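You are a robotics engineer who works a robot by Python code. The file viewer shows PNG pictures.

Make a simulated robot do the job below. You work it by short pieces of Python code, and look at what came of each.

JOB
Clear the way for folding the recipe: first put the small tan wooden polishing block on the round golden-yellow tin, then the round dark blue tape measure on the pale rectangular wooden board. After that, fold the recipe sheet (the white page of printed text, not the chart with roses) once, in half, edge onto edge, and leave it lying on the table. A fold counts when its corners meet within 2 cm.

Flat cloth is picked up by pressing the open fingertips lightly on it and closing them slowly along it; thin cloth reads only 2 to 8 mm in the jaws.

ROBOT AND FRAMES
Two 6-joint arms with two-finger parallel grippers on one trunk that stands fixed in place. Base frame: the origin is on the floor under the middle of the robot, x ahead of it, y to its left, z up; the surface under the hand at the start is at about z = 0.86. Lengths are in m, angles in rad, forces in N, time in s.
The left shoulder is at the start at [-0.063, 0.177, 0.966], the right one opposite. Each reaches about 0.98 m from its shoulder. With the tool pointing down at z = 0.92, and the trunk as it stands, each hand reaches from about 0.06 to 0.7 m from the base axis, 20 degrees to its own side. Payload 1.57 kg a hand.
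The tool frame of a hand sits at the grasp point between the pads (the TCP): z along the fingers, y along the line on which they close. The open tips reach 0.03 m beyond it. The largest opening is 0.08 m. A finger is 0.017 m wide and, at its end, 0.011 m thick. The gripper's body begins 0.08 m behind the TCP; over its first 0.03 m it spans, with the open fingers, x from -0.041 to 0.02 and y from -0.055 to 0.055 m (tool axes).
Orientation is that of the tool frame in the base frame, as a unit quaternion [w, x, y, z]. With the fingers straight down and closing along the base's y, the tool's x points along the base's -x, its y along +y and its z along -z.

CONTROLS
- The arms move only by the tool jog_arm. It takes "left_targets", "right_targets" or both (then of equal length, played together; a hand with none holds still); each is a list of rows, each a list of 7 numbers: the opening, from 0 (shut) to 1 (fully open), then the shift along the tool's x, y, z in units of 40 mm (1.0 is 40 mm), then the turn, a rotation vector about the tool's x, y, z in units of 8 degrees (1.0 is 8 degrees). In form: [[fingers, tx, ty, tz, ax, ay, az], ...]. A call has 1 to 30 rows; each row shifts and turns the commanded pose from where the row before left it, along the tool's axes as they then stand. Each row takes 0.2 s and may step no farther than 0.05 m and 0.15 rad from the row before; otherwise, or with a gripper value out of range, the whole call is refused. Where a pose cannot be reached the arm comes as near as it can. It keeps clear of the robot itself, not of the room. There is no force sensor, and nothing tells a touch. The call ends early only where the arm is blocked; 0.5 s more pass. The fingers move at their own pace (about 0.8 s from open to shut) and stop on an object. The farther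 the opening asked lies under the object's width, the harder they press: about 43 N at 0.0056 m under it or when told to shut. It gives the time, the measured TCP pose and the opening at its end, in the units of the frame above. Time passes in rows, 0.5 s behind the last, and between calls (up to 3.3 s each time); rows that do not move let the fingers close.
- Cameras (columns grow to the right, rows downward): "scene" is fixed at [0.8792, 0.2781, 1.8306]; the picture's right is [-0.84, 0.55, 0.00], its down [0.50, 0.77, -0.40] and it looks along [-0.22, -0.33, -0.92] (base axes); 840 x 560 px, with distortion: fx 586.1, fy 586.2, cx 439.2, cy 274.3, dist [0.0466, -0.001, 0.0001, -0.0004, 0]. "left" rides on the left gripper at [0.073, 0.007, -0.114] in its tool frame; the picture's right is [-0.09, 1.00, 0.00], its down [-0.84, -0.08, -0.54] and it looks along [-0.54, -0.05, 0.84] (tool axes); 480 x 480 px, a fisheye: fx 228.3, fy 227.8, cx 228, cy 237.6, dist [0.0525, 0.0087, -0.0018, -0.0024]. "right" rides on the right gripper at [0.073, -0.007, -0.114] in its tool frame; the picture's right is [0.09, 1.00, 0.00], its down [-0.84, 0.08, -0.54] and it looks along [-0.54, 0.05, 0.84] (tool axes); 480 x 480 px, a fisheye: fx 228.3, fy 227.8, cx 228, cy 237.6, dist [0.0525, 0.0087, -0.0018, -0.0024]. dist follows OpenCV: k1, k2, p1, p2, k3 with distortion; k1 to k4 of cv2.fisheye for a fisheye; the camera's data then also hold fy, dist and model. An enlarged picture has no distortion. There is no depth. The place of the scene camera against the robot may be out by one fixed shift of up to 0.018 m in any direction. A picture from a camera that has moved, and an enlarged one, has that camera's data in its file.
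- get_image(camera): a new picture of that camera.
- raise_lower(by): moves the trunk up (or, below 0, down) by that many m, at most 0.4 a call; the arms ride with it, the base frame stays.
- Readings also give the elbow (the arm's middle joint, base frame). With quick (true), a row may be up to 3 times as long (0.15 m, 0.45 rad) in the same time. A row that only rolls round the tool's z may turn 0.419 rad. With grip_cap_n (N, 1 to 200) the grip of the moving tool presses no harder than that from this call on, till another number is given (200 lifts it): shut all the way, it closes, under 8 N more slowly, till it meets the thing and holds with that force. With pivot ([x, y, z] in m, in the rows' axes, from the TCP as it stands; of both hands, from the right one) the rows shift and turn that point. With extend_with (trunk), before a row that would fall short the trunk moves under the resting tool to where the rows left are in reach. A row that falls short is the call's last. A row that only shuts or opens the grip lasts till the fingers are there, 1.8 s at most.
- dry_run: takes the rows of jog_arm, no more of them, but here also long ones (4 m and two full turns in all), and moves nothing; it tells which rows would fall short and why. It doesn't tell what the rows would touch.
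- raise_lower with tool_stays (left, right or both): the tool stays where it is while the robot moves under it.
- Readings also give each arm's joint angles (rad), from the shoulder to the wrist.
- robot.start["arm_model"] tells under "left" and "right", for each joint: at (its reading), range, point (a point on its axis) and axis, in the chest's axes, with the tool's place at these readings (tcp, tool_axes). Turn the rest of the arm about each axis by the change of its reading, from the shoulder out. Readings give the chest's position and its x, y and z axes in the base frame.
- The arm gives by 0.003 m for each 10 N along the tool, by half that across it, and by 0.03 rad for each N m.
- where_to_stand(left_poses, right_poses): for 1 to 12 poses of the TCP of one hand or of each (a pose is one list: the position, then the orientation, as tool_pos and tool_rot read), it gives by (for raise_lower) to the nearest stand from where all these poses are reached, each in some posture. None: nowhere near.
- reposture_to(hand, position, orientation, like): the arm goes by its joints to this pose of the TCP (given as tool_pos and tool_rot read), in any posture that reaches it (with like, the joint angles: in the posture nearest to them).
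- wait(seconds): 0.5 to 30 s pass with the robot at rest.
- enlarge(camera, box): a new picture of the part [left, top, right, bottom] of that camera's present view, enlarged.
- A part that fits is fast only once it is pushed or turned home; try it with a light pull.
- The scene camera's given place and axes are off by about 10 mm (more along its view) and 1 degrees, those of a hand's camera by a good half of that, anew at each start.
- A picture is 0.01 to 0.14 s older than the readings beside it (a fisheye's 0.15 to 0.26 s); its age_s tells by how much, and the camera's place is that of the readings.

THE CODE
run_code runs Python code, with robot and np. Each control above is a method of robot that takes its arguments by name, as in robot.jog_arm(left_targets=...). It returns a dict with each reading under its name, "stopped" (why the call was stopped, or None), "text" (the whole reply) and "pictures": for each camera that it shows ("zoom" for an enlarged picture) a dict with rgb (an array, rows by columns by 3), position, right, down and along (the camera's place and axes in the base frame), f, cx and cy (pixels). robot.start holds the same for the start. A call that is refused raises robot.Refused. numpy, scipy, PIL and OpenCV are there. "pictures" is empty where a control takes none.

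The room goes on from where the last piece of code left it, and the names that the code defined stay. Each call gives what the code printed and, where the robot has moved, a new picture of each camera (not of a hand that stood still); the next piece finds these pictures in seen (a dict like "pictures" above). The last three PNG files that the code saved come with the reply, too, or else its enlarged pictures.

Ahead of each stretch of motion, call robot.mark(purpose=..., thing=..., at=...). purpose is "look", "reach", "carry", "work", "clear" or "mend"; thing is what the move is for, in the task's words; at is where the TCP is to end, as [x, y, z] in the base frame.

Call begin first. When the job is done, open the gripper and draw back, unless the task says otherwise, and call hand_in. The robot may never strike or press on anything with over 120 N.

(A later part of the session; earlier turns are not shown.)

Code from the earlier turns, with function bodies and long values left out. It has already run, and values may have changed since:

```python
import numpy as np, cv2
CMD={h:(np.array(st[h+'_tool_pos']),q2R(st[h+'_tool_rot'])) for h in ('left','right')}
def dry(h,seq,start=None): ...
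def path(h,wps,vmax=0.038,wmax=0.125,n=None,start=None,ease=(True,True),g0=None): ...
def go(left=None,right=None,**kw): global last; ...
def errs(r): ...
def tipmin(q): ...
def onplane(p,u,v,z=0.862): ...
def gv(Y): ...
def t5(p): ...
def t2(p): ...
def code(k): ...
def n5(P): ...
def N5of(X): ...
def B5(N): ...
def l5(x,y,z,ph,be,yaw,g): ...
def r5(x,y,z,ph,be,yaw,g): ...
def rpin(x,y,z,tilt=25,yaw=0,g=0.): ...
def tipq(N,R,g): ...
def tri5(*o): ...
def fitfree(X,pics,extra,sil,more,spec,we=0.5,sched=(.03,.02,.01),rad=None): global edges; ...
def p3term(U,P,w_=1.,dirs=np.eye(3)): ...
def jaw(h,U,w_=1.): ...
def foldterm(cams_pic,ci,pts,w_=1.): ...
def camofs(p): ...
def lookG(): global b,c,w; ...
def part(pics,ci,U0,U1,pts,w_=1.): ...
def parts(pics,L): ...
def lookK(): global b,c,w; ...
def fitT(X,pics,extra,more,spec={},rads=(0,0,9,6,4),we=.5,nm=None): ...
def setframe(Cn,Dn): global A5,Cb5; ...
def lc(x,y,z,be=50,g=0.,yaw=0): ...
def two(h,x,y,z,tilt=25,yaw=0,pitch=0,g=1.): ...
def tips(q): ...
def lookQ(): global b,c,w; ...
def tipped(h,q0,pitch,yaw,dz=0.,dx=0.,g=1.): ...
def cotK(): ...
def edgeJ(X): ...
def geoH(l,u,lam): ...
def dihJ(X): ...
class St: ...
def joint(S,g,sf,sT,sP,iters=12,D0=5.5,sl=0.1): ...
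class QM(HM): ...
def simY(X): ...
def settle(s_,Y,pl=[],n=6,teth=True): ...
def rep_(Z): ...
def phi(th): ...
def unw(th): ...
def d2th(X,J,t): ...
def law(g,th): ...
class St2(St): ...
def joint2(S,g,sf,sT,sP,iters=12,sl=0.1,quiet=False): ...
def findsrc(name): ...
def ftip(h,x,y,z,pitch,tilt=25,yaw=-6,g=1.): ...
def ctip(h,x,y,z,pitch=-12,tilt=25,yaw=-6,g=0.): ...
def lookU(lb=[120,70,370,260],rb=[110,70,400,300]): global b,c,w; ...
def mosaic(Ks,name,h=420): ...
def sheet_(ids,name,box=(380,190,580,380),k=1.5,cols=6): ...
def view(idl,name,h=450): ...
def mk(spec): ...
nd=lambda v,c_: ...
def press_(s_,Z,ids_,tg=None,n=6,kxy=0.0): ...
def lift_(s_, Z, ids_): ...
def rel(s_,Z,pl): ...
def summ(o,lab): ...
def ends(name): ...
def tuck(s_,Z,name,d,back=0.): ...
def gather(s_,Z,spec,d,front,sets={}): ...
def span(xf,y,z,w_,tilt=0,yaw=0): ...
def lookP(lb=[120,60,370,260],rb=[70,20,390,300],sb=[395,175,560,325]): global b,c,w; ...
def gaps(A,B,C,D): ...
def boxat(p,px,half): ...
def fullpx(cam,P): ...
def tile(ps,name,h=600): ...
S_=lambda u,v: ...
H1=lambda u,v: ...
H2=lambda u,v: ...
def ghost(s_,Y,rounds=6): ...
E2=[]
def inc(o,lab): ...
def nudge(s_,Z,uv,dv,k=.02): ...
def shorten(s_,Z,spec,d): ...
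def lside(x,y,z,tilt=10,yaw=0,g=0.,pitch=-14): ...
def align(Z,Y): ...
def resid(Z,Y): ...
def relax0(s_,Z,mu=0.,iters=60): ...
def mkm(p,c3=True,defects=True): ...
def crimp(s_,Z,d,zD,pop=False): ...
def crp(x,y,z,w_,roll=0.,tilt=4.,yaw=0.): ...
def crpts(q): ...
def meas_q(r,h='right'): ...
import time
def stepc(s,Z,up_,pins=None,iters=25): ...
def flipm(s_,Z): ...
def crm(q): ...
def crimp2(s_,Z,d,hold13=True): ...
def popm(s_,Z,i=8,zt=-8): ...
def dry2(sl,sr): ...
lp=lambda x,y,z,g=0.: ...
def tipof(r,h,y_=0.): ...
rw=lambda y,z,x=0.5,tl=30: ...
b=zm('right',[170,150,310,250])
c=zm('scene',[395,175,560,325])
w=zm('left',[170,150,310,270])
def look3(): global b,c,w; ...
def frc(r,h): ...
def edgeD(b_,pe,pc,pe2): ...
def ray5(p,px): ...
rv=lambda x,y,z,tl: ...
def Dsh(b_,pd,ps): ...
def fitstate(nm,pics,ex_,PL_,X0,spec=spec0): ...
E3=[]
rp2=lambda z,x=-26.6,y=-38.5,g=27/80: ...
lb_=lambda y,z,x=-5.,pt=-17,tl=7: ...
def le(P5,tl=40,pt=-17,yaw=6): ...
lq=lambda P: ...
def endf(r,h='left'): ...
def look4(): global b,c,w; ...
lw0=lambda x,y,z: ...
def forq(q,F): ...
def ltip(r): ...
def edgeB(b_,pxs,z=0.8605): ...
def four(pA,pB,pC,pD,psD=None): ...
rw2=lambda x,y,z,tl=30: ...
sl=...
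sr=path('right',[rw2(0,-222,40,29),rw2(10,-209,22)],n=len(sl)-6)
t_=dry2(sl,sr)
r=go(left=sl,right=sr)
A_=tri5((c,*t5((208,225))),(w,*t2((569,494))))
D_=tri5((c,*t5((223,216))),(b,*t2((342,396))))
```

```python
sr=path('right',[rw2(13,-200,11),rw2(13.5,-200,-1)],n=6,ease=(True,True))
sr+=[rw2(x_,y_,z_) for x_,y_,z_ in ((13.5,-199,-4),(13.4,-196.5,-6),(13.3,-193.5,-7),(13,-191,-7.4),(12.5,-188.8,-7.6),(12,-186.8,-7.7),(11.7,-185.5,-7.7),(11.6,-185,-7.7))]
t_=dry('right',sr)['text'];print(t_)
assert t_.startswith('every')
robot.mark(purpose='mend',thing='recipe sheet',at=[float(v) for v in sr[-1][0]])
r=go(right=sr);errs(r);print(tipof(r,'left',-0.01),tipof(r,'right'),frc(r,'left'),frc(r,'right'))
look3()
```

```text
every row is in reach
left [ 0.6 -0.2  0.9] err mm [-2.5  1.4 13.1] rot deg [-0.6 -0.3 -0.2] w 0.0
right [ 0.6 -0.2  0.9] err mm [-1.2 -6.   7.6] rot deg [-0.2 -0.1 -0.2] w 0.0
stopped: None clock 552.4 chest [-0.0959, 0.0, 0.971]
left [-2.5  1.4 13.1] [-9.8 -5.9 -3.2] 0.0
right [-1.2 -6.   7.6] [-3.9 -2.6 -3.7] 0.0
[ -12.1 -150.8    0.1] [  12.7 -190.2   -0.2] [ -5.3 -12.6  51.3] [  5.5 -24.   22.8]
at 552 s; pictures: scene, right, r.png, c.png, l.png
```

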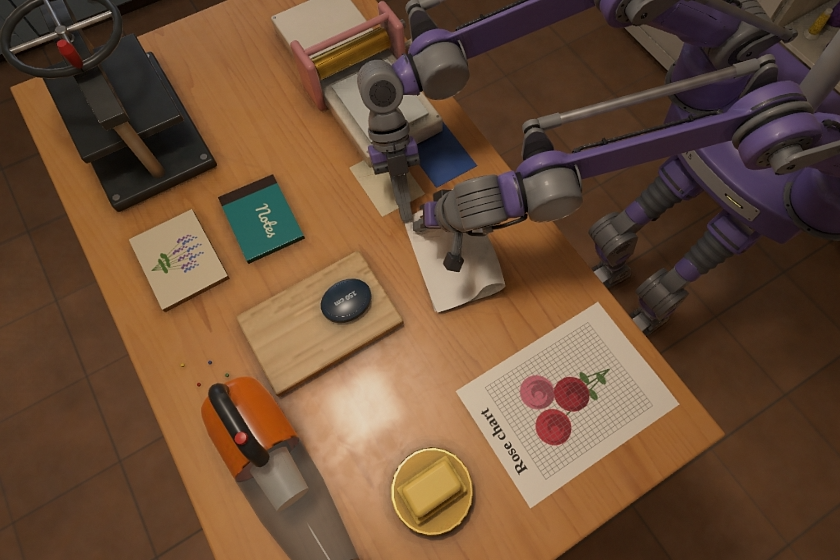

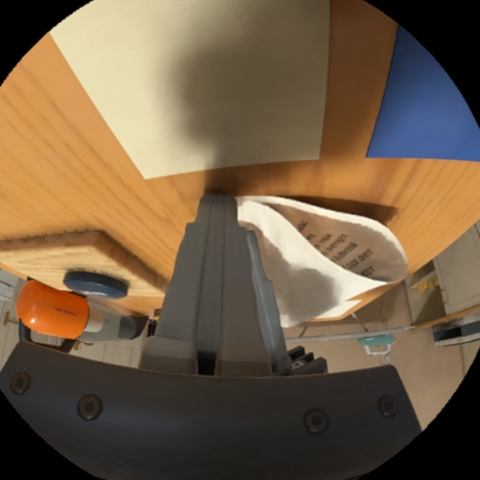

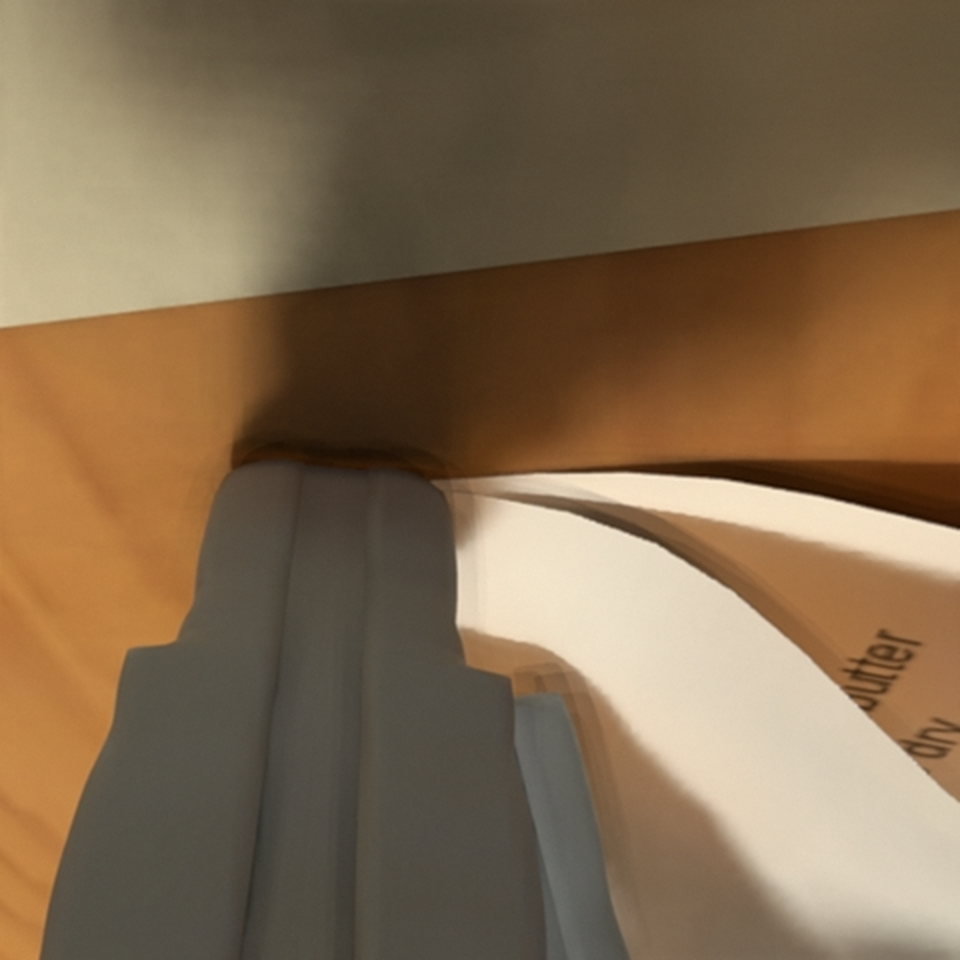

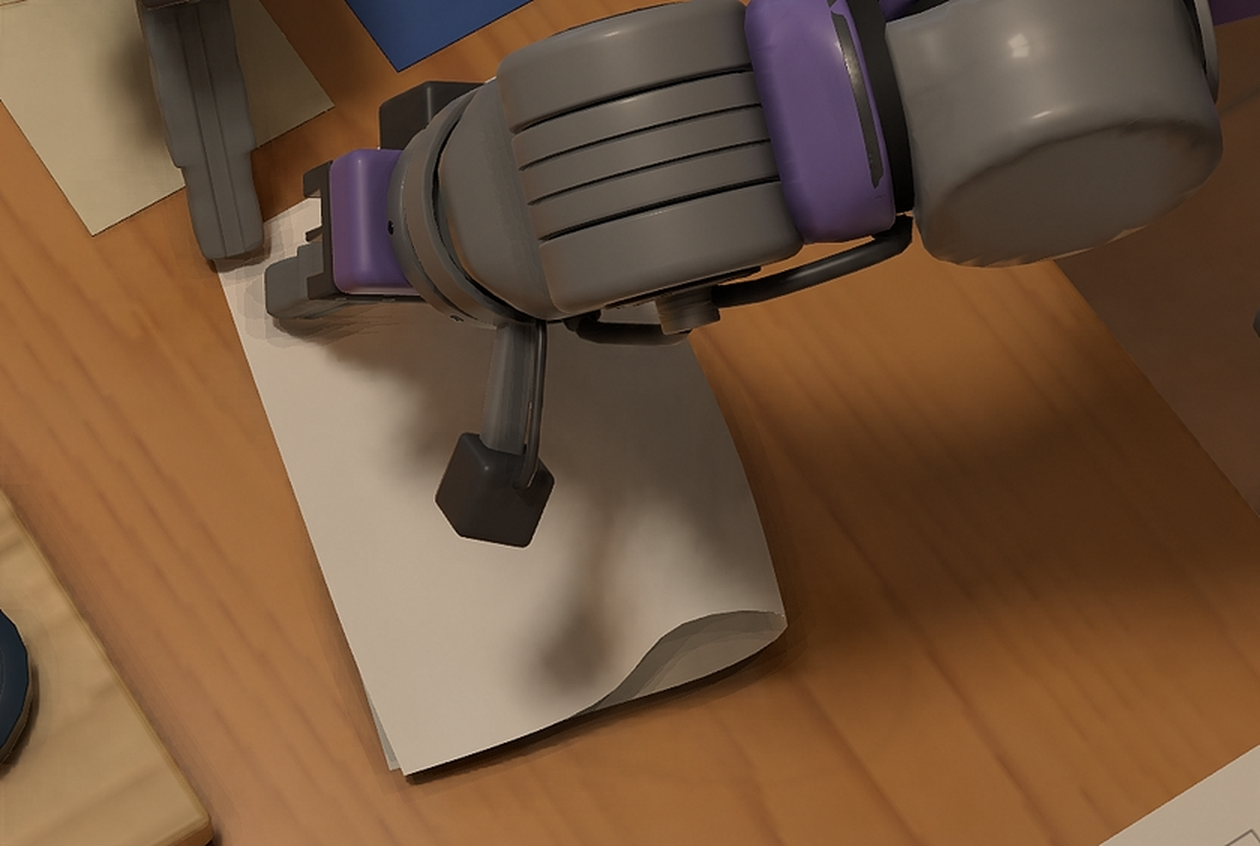

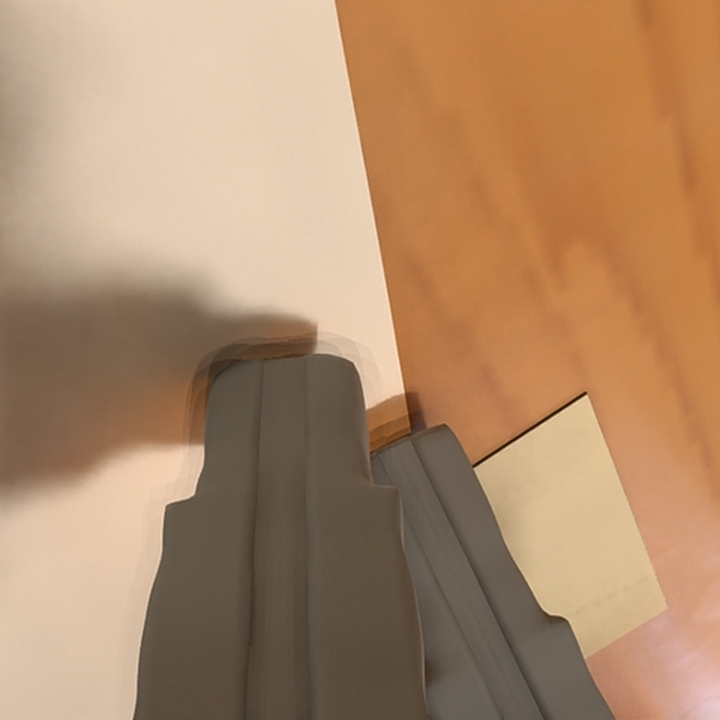

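```python
KI1=(c,b,w)
sr=[rw2(x_,y_,z_) for x_,y_,z_ in ((11.8,-187,-6),(12.2,-190,-3),(12.5,-192.5,0),(12.5,-195,3))]
sr+=path('right',[rw2(10,-204,17),rw2(-2,-222,40,29),rv(-26,-240,52,28)],start=sr[-1][:2],g0=0.,n=9,ease=(False,True))
sl=[CMD['left']+(0.,)]*4+[lp(-10,-151,z_) for z_ in (-11,-7.5,-4,-1.5,0.5,2.5,5,8,11.5,15.5,20,25,31)]
sl+=path('left',[lp(-13,-144,48),ctip('left',-18,-110,62,-21,24,1,0.),ctip('left',-22,-40,66,-21,30,4,0),le((-24,46,52),40,-22)],start=sl[-1][:2],g0=0.,vmax=0.021,ease=(False,True))
t_=dry2(sl,sr);print(len(sl),t_,[round((tipmin(q)-0.861)*1000) for q in sl])
assert t_.startswith('every') and len(sl)<=30
robot.mark(purpose='clear',thing='recipe sheet',at=[float(v) for v in sl[-1][0]])
r=go(left=sl,right=sr);errs(r)
lookP(lb=[70,130,310,330],rb=[120,120,360,300])
```

```text
30 every row is in reach [-13, -13, -13, -13, -11, -8, -4, -2, 0, 2, 5, 8, 11, 15, 20, 25, 31, 49, 58, 62, 64, 65, 65, 65, 63, 59, 54, 48, 45, 43]
left [0.7 0.  0.9] err mm [ 0.1 -0.3 -0.6] rot deg [ 0.1  0.3 -0.2] w 0.0
right [ 0.6 -0.3  0.9] err mm [1.9 1.7 0.6] rot deg [0.1 0.  0. ] w 0.0
stopped: None clock 559.5 chest [-0.0916, 0.0001, 0.9699]
left [ 0.1 -0.3 -0.6] [ 2.   6.  -4.1] 0.0
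right [1.9 1.7 0.6] [2.4 0.4 0.3] 0.0
at 559 s; pictures: scene, right, left, c.png, l.png, r.png
```

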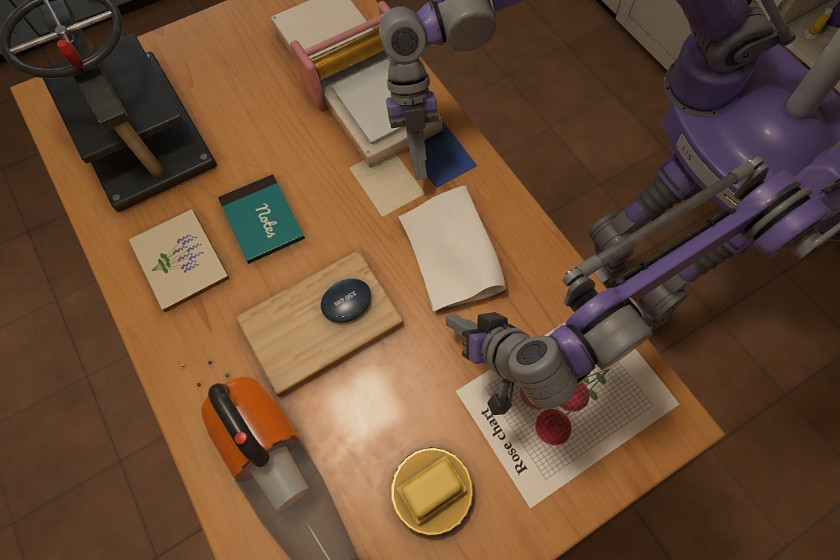

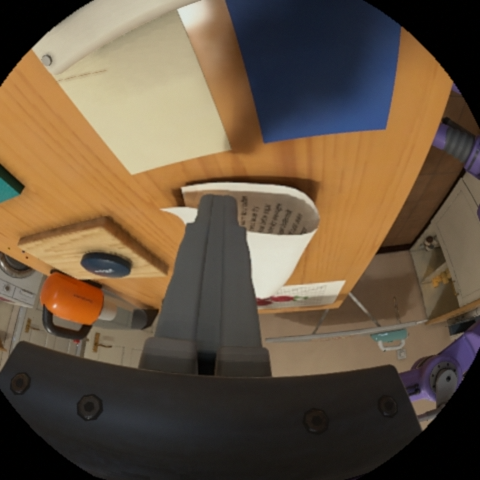

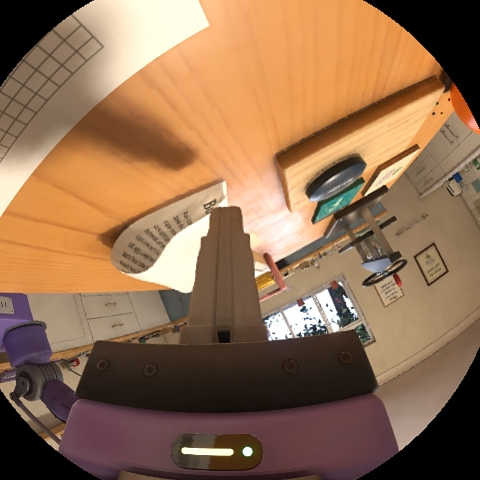

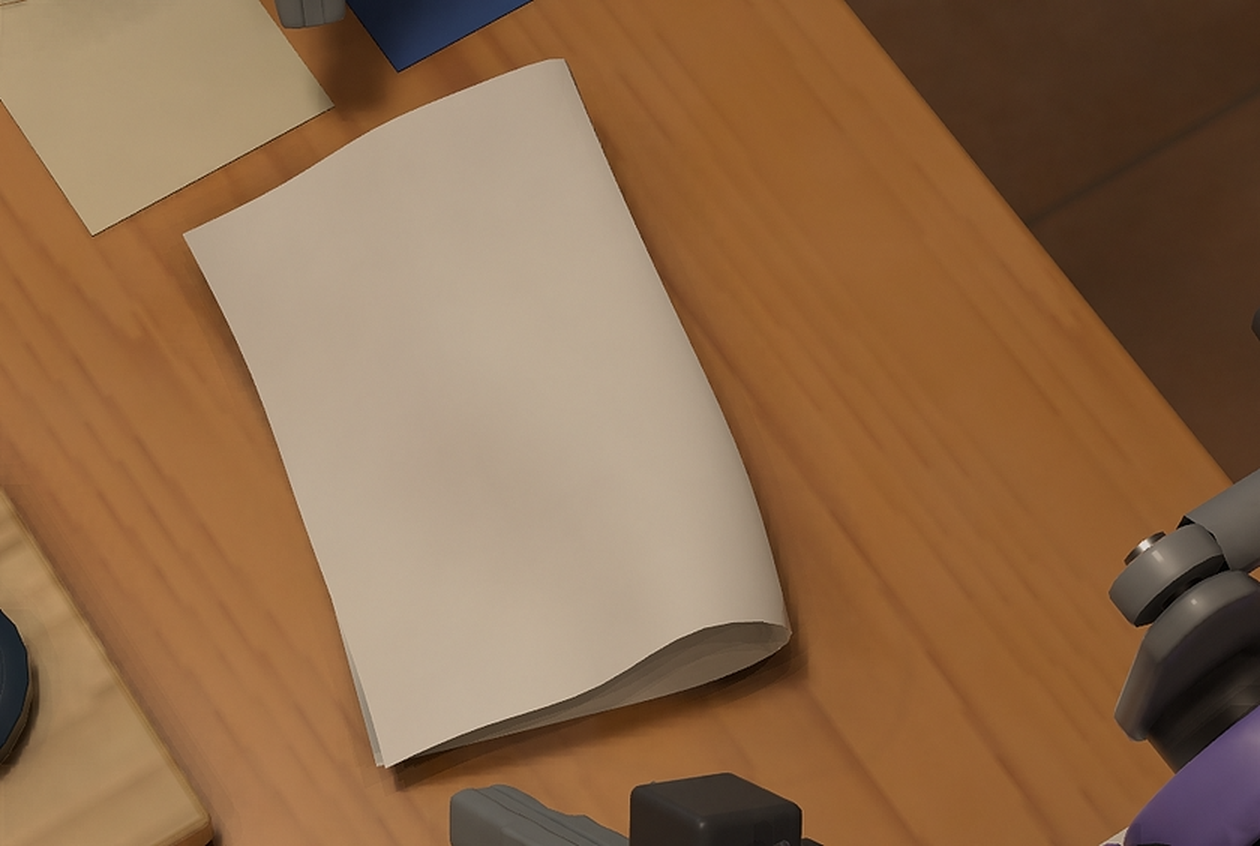

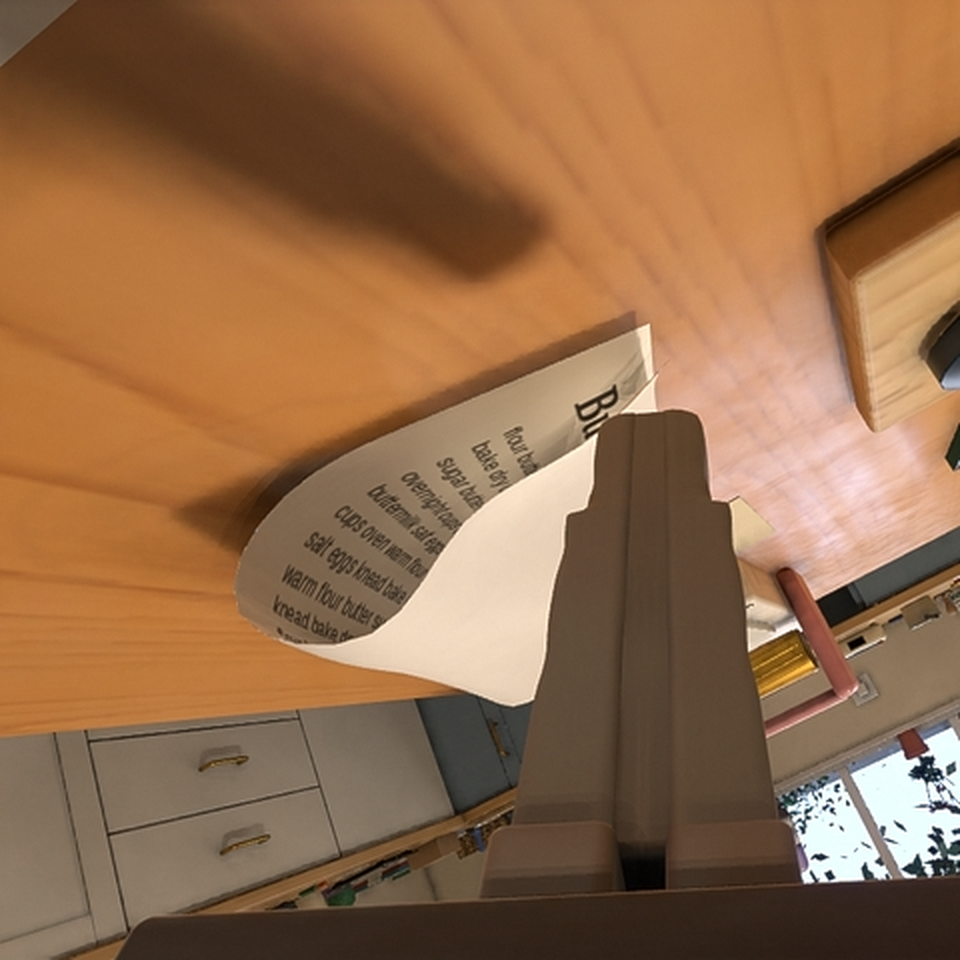

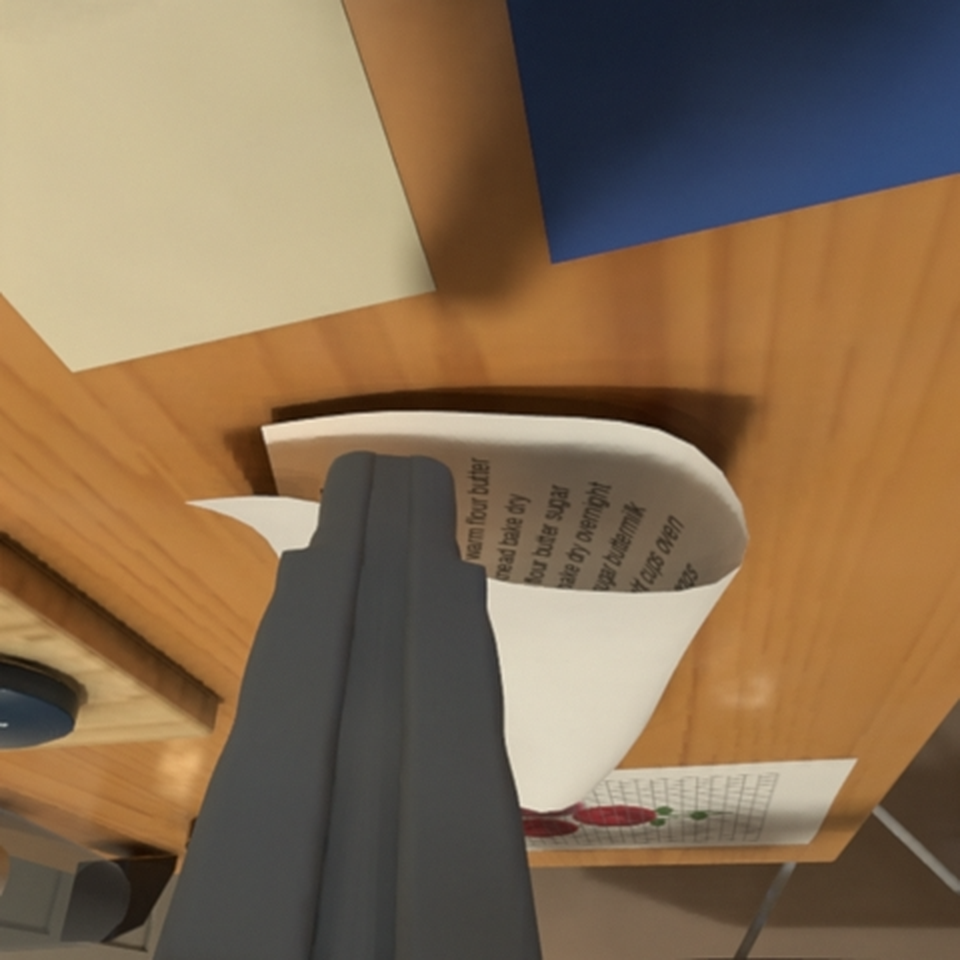

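```python
KJ0=(c,b,w)
four(((183,234),(184,502)),((386,768),(664,368)),((376,766),(650,323)),(None,(261,427)),(272,408))
print('A shadow',n5(onplane(b,*t2((222,433)),0.8605)),'B shadow',n5(onplane(w,*t2((635,311)),0.8605)))
```

```text
A (array([  27.1, -177.9,   22.4]), array([0.2, 0.2])) B (array([-3.8, 12.6, 16. ]), array([0.6, 0.6])) C (array([-0.7,  5.4, -2.2]), array([0.8, 0.8]))
D by shadow (array([   8.6, -191.3,    7.3]), array([ 0.1, -0.1]))
B-C [-2.8  7.3 18.2] 19.8 | A-D [19.1 12.5 15.1] 27.4
A shadow [  21.3 -178.8   -0.5] B shadow [-5.4 17.3 -0.5]
at 559 s; pictures: none, as the robot has not moved
```

```python
lb2=lambda x,y,z,tl=8:lside(x,y,z,tl,4,0.,-19)
sl=path('left',[le((-14,38,26),22,-20),lb2(-2,19,9),lb2(1,8,8),lb2(4,-5,8)],vmax=0.007)
t_=dry('left',sl)['text'];print(len(sl),t_,[round((tipmin(q)-0.861)*1000) for q in sl])
assert t_.startswith('every')
robot.mark(purpose='mend',thing='recipe sheet',at=[float(v) for v in sl[-1][0]])
r=go(left=sl);errs(r)
lookP(lb=[70,130,310,330],rb=[120,120,360,300])
```

```text
14 every row is in reach [41, 36, 30, 25, 19, 15, 10, 6, 3, 2, 2, 2, 2, 2]
left [ 0.7 -0.   0.9] err mm [-0.6 -1.4 -3. ] rot deg [-0.2  0.3 -0.2] w 0.0
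right [ 0.6 -0.3  0.9] err mm [1.8 1.7 0.6] rot deg [0.2 0.1 0. ] w 0.0
stopped: None clock 562.5 chest [-0.0916, -0.0, 0.9699]
left [-0.6 -1.4 -3. ] [-3.2  5.9 -2.9] 0.0
right [1.8 1.7 0.6] [4.  1.5 0.7] 0.0
at 563 s; pictures: scene, left, c.png, l.png, r.png
```

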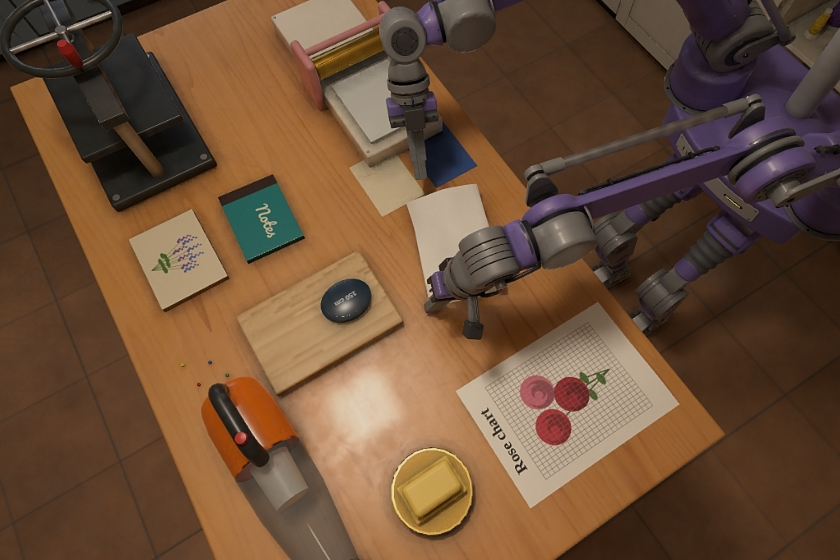

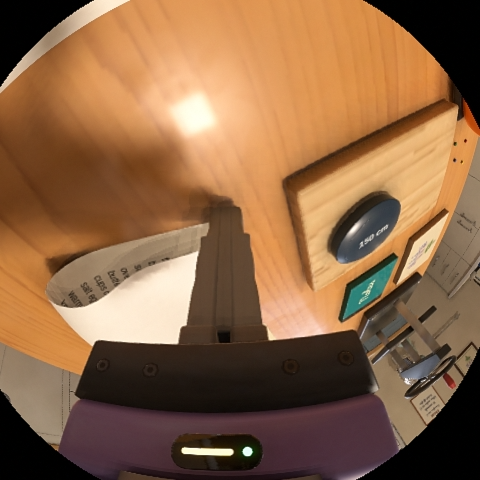

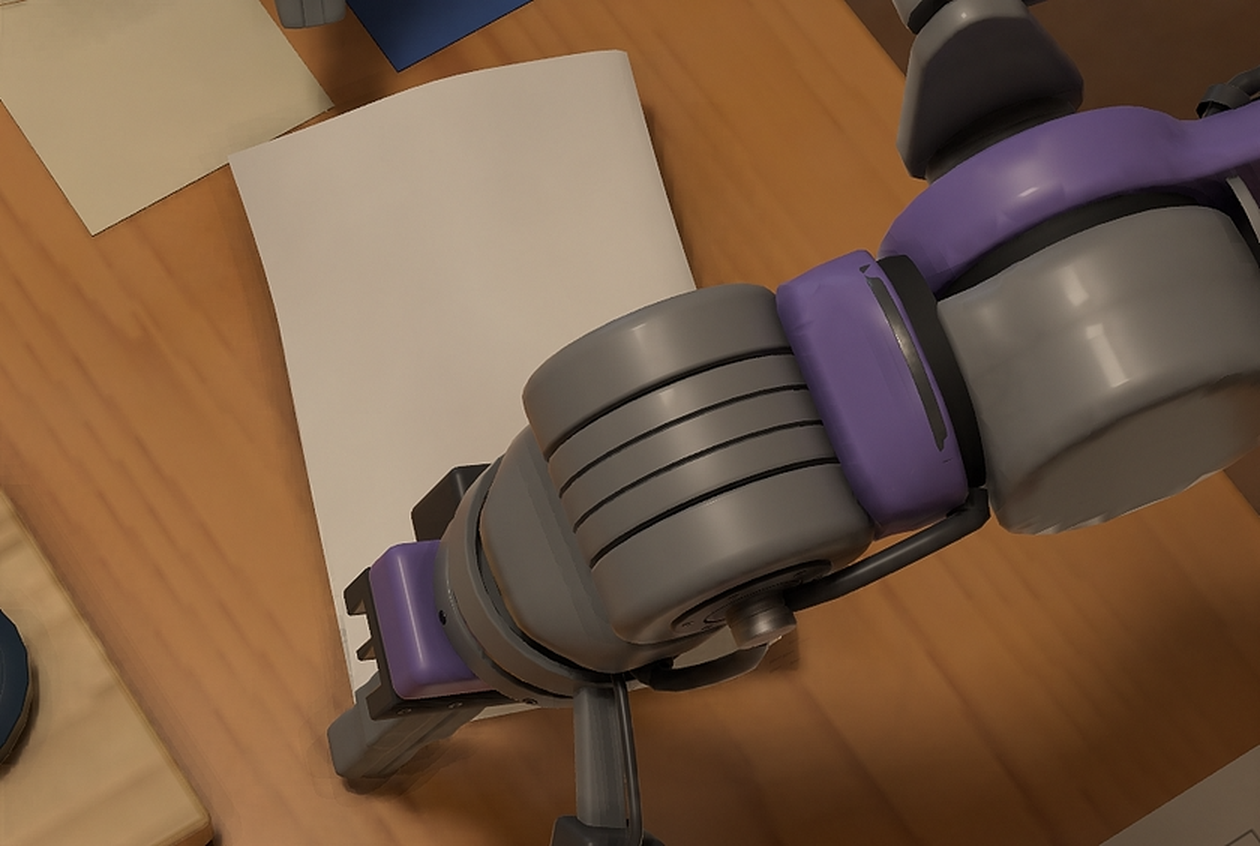

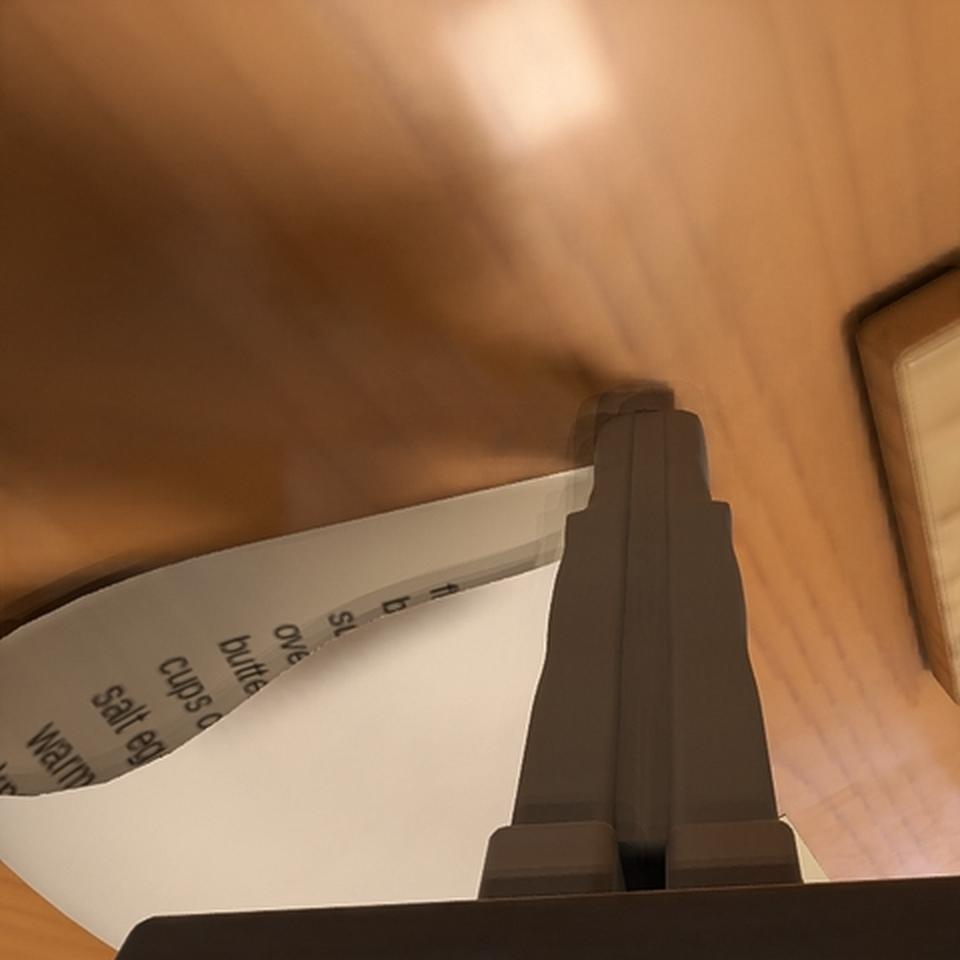

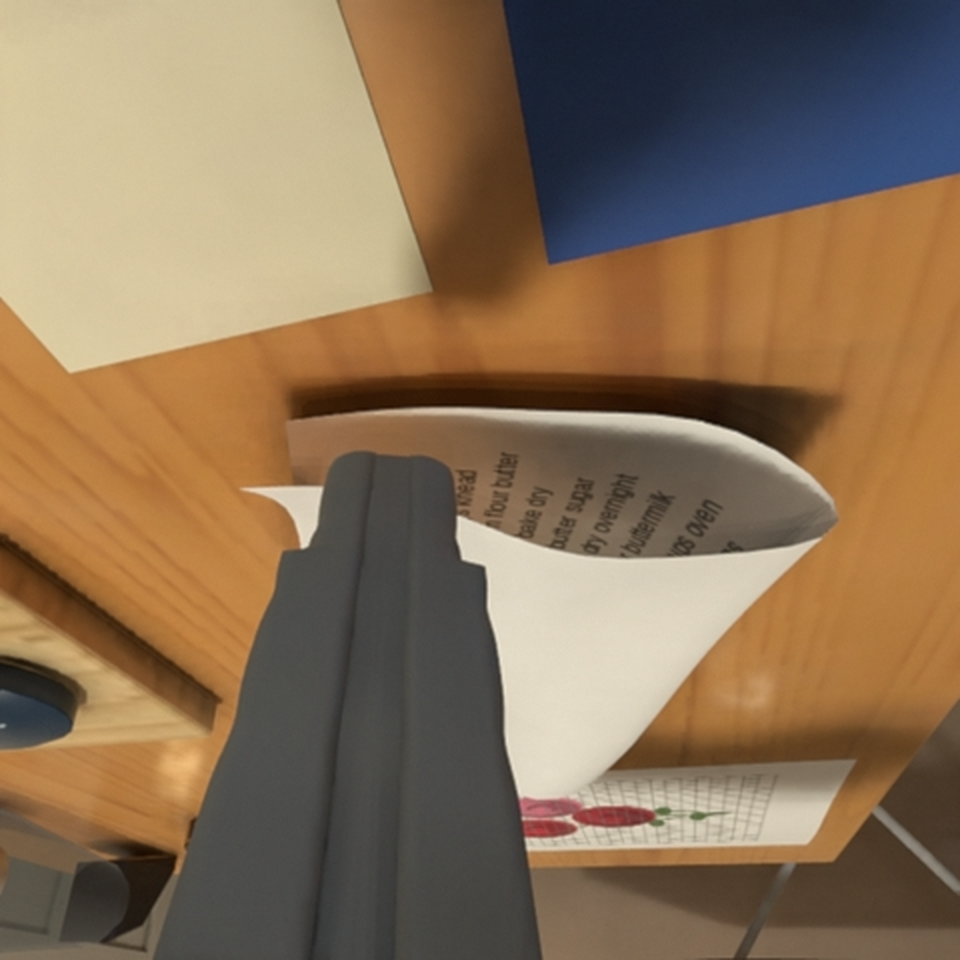

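```python
KJ1=(c,b,w);print('A',tri5((c,*t5((228,157))),(b,*t2((240,489)))),'D',n5(onplane(b,*t2((287,421)),0.868)))
sl=[lb2(4,y_,9) for y_ in (-4,-2,0.5,3.5,7,11)]
sl+=path('left',[lb2(1,22,14,11),le((-14,38,32),24,-20),le((-20,36,52),38,-22)],start=sl[-1][:2],g0=0.,vmax=0.011,ease=(False,True))
t_=dry('left',sl)['text'];print(len(sl),t_)
assert t_.startswith('every')
robot.mark(purpose='clear',thing='recipe sheet',at=[float(v) for v in sl[-1][0]])
r=go(left=sl);errs(r)
lookP(lb=[70,130,310,330],rb=[120,120,360,300])
```

```text
A (array([   8.8, -197.8,   32. ]), array([0.6, 0.6])) D [   2.1 -193.9    7. ]
14 every row is in reach
left [0.7 0.  0.9] err mm [-0.1  0.  -1. ] rot deg [-0.1  0.2 -0.4] w 0.0
right [ 0.6 -0.3  0.9] err mm [1.9 1.7 0.6] rot deg [0.2 0.2 0.1] w 0.0
stopped: None clock 565.9 chest [-0.0915, 0.0001, 0.9699]
left [-0.1  0.  -1. ] [-1.9  3.4 -7.2] 0.0
right [1.9 1.7 0.6] [2.9 3.1 0.9] 0.0
at 566 s; pictures: scene, left, c.png, l.png, r.png
```

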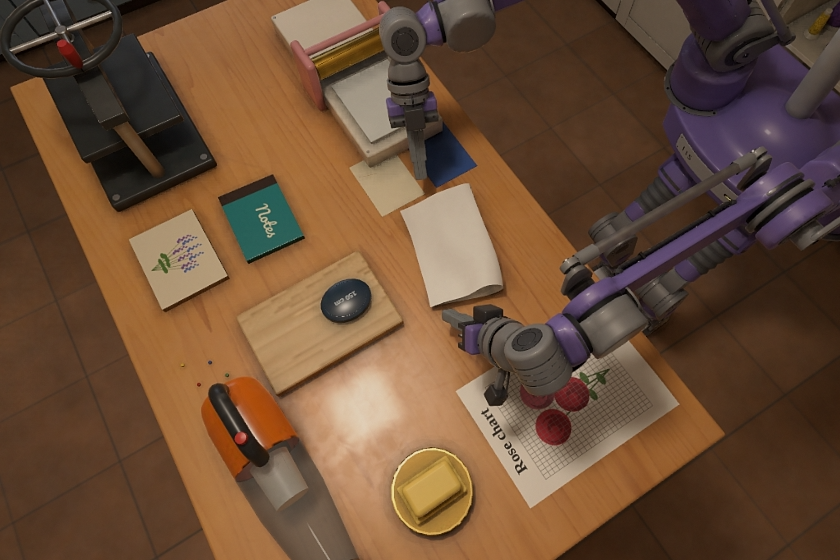

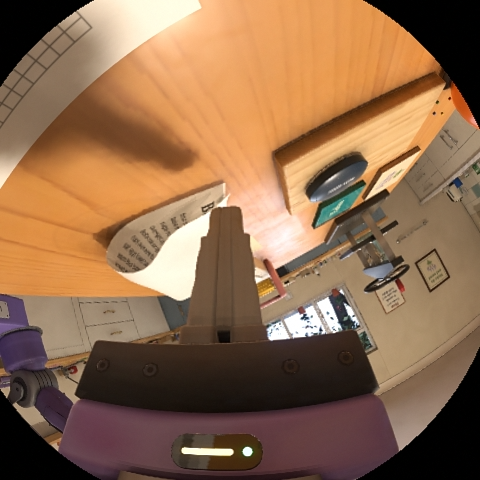

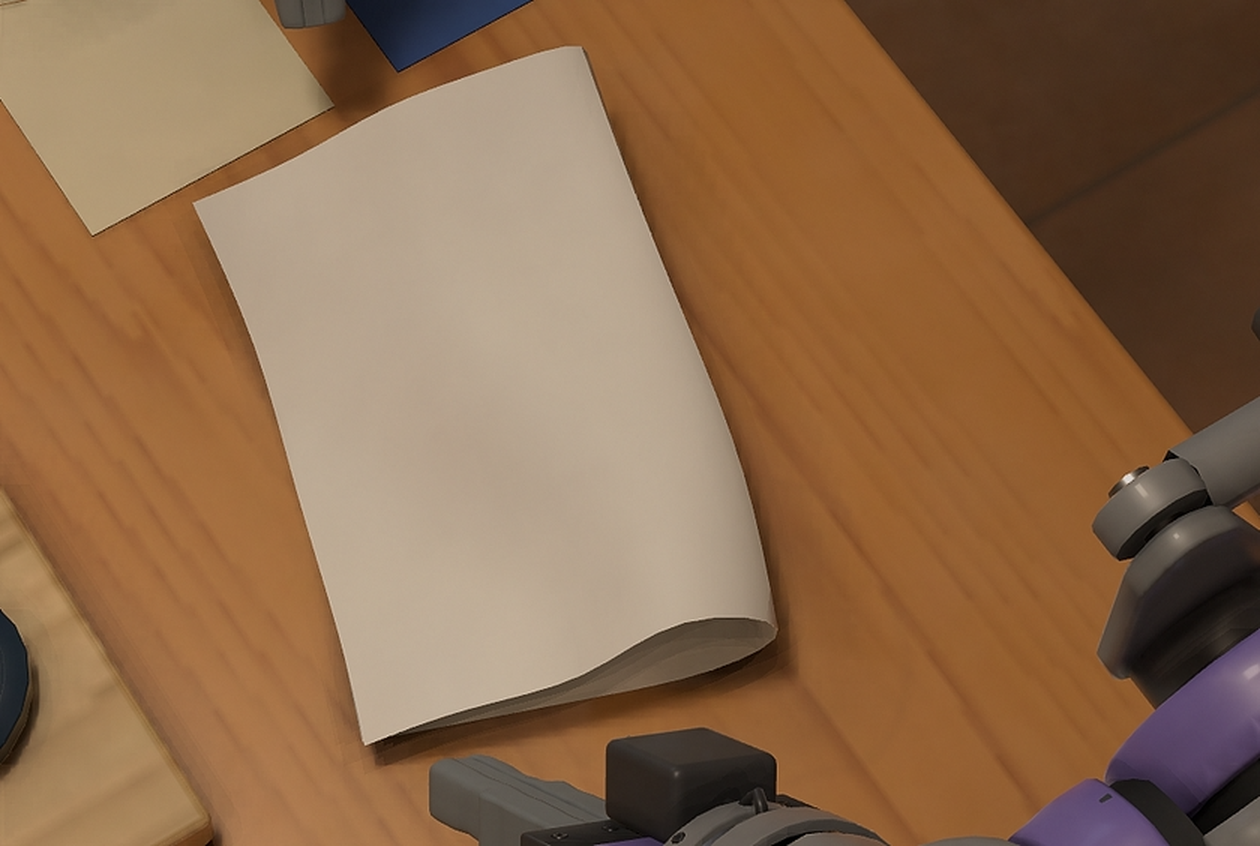

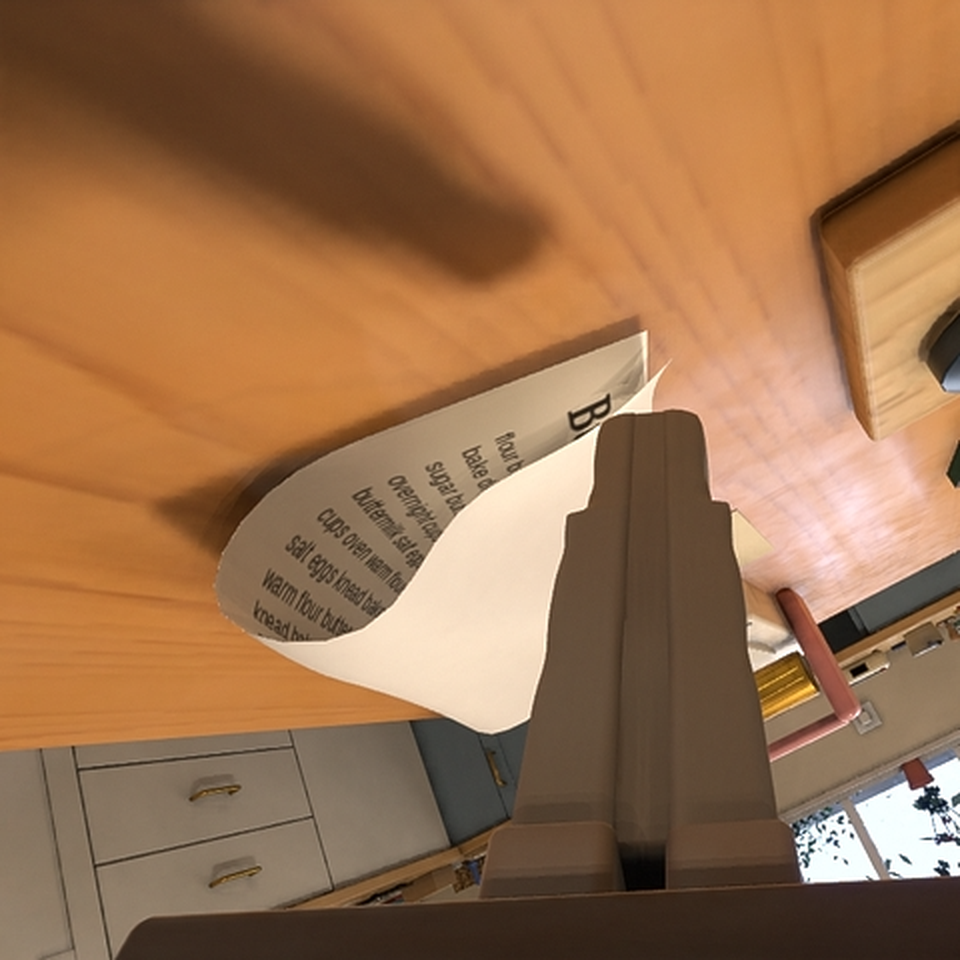

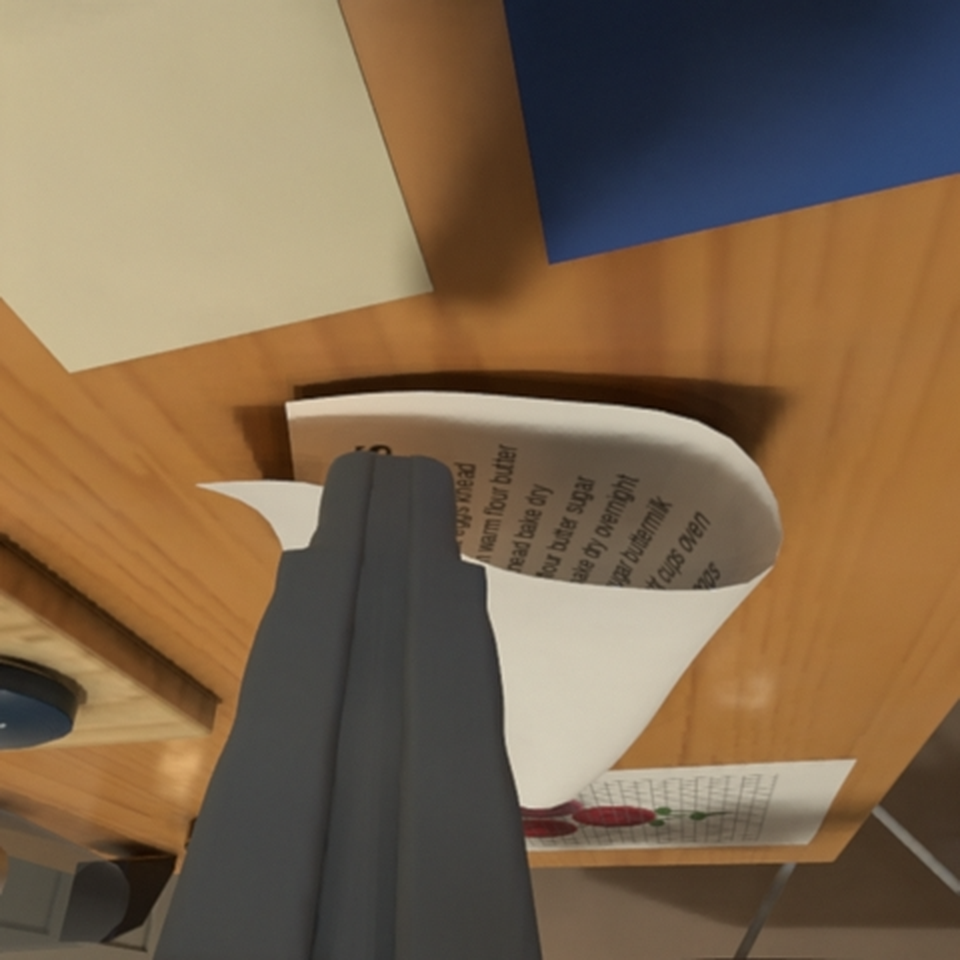

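```python
KJ2=(c,b,w)
A_=tri5((c,*t5((192,203))),(b,*t2((194,486))));B_=tri5((c,*t5((365,745))),(w,*t2((672,358))));C_=n5(onplane(w,*t2((648,331)),0.8595));D_=Dsh(b,(286,403),(297,386));print(A_,B_,C_,D_)
gaps(A_[0],B_[0],C_,D_[0])
print('Z3 C by the same means',n5(onplane(KJ0[2],*t2((650,323)),0.8595)))
```

```text
(array([  22.5, -187.5,   24.4]), array([0.3, 0.3])) (array([ 2.2,  4.1, 14.4]), array([0.7, 0.7])) [ 3.  -4.1 -1.5] (array([   1.9, -199.7,    6.6]), array([ 0.4, -0.2]))
B-C [-0.9  8.2 15.9] 17.9 | A-D [20.6 12.3 17.8] 29.9
Z3 C by the same means [-0.3  7.2 -1.5]
at 566 s; pictures: none, as the robot has not moved
```

```python
np.set_printoptions(precision=0,suppress=True,linewidth=220)
t0=time.time()
E4=[]
for s_,Z in E2:
    for d in (2.,3.5):
        s2,Z2,_=popm(*crimp2(s_,Z,d)[:2]);g=np.r_[gv(Z2)]
        if abs(g[0])<18 and g[5]>0: E4.append((s2,Z2))
E4+=E3
for s_,Z in E4: print(np.r_[gv(Z)],Z[35:45,2],Z[:5,2])
def scan(EN_,spec,d,lab=None):
    o=np.array([np.r_[gv(shorten(s_,Z,spec,d)[1])]-np.r_[gv(Z)] for s_,Z in EN_]);q=np.percentile(o,[25,50,75],axis=0)
    print('%-30s'%(lab or ' '.join(spec)),d,q[1],'iqr',q[2]-q[0]);return o
for nm in ('lon(6,4)','lon(5,4)','lon(4,4)','lon(3,4)','lon(2,4)','lon(7,3)','lon(6,3)','lon(5,3)','lon(4,3)','lat(8,2)','lat(8,1)','lon(6,0)','lon(5,0)','lon(4,0)','lon(3,0)','lon(2,0)','lon(1,0)','diag(0,0)','diag(0,3)','diag(7,0)'): scan(E4,{nm:1},4.)
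print(time.time()-t0)
```

```text
[-8.  3.  6.  1.  7. 26.] [29. 19. 39. 36. 42. 14.  3. 24. 27. 43.] [ 8.  7.  9.  9. 18.]
[-8.  4.  1.  1.  6. 22.] [28. 18. 39. 37. 43. 13.  3. 25. 28. 45.] [12. 10. 12. 12. 23.]
[-0.  3.  0.  7.  9.  1.] [27. 16. 33. 13. 11. 14.  3. 25. 12. 19.] [13. 11. 12. 12. 18.]
[-14.   8.   2.   6.  12.  24.] [30. 18. 27. 13. 26.  3.  3. 12.  8. 28.] [1. 2. 6. 5. 4.]
[-15.   9.   0.   6.  11.  18.] [30. 17. 27. 13. 26.  3.  3. 12.  8. 28.] [ 2.  4. 10.  9. 10.]
[-10.   7.   2.   5.   9.   3.] [30. 17. 32. 12.  3.  3.  3. 22.  9. 11.] [1. 2. 7. 7. 8.]
[-11.   4.   2.   7.   8.  27.] [30. 18. 38. 20. 26.  3. 20. 31. 22. 36.] [1. 6. 8. 8. 9.]
[ -9.   3. -15.   8.   5.  14.] [30. 18. 38. 20. 26.  3. 20. 31. 22. 36.] [18. 18. 15. 16. 21.]
[ 1.  0. 25.  7. 13. 10.] [34. 15. 30. 10. 18. 26.  2. 21.  3. 19.] [ 1.  5.  6.  7. 10.]
[-0.  8. 12. 12. 14.  6.] [31. 13. 32. 28. 16. 18.  3. 24. 16. 19.] [ 6.  7.  9. 10. 14.]
lon(6,4)                       4.0 [ 1.  0. -0. -3.  0.  2.] iqr [1. 0. 0. 0. 0. 4.]
lon(5,4)                       4.0 [ 3. -1. -0. -2. -2. -2.] iqr [2. 1. 0. 1. 2. 9.]
lon(4,4)                       4.0 [ 4. -1. -0.  1. -2. -1.] iqr [1. 2. 1. 2. 2. 6.]
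lon(3,4)                       4.0 [-0.  2. -0.  3.  2. -0.] iqr [1. 1. 1. 3. 2. 4.]
lon(2,4)                       4.0 [-0.  2.  0.  3.  3.  0.] iqr [1. 0. 0. 1. 1. 2.]
lon(7,3)                       4.0 [-0. -0.  0. -1. -0. -0.] iqr [1. 0. 0. 1. 1. 5.]
lon(6,3)                       4.0 [-1.  0.  0. -3.  0. -2.] iqr [3. 1. 2. 2. 2. 4.]
lon(5,3)                       4.0 [-3.  1.  5. -5. -1. -8.] iqr [2. 2. 6. 2. 1. 9.]
lon(4,3)                       4.0 [-4. -1. -0. -5. -1. -3.] iqr [4. 2. 1. 2. 2. 2.]
lat(8,2)                       4.0 [ 2.  0. -0.  0.  4. -1.] iqr [1. 1. 1. 1. 1. 6.]
lat(8,1)                       4.0 [ 4. -0.  0.  2.  2. -6.] iqr [3. 2. 2. 1. 1. 2.]
lon(6,0)                       4.0 [-1.  1. -0.  1.  0. -3.] iqr [1. 1. 1. 1. 1. 6.]
lon(5,0)                       4.0 [-1.  1. -0.  1.  2. -0.] iqr [3. 2. 1. 1. 1. 2.]
lon(4,0)                       4.0 [-1.  2. -0.  1.  3.  2.] iqr [2. 2. 0. 2. 2. 1.]
lon(3,0)                       4.0 [ 2. -0. -1.  1. -1.  0.] iqr [4. 1. 2. 1. 1. 2.]
lon(2,0)                       4.0 [  3.  -1. -10.   1.  -2.  -6.] iqr [ 4.  2.  6.  2.  1. 10.]
lon(1,0)                       4.0 [  7.   0. -13.   1.  -1.  -4.] iqr [3. 0. 5. 1. 1. 6.]
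diag(0,0)                      4.0 [  4.   1. -20.   1.  -1.  -6.] iqr [5. 0. 6. 2. 1. 8.]
diag(0,3)                      4.0 [ 1. -1.  1.  1. -3. 10.] iqr [ 1.  1. 12.  1.  2.  6.]
diag(7,0)                      4.0 [-3. -4.  1. -0.  0.  1.] iqr [3. 1. 8. 1. 2. 3.]
17.987865209579468
at 566 s; pictures: none, as the robot has not moved
```

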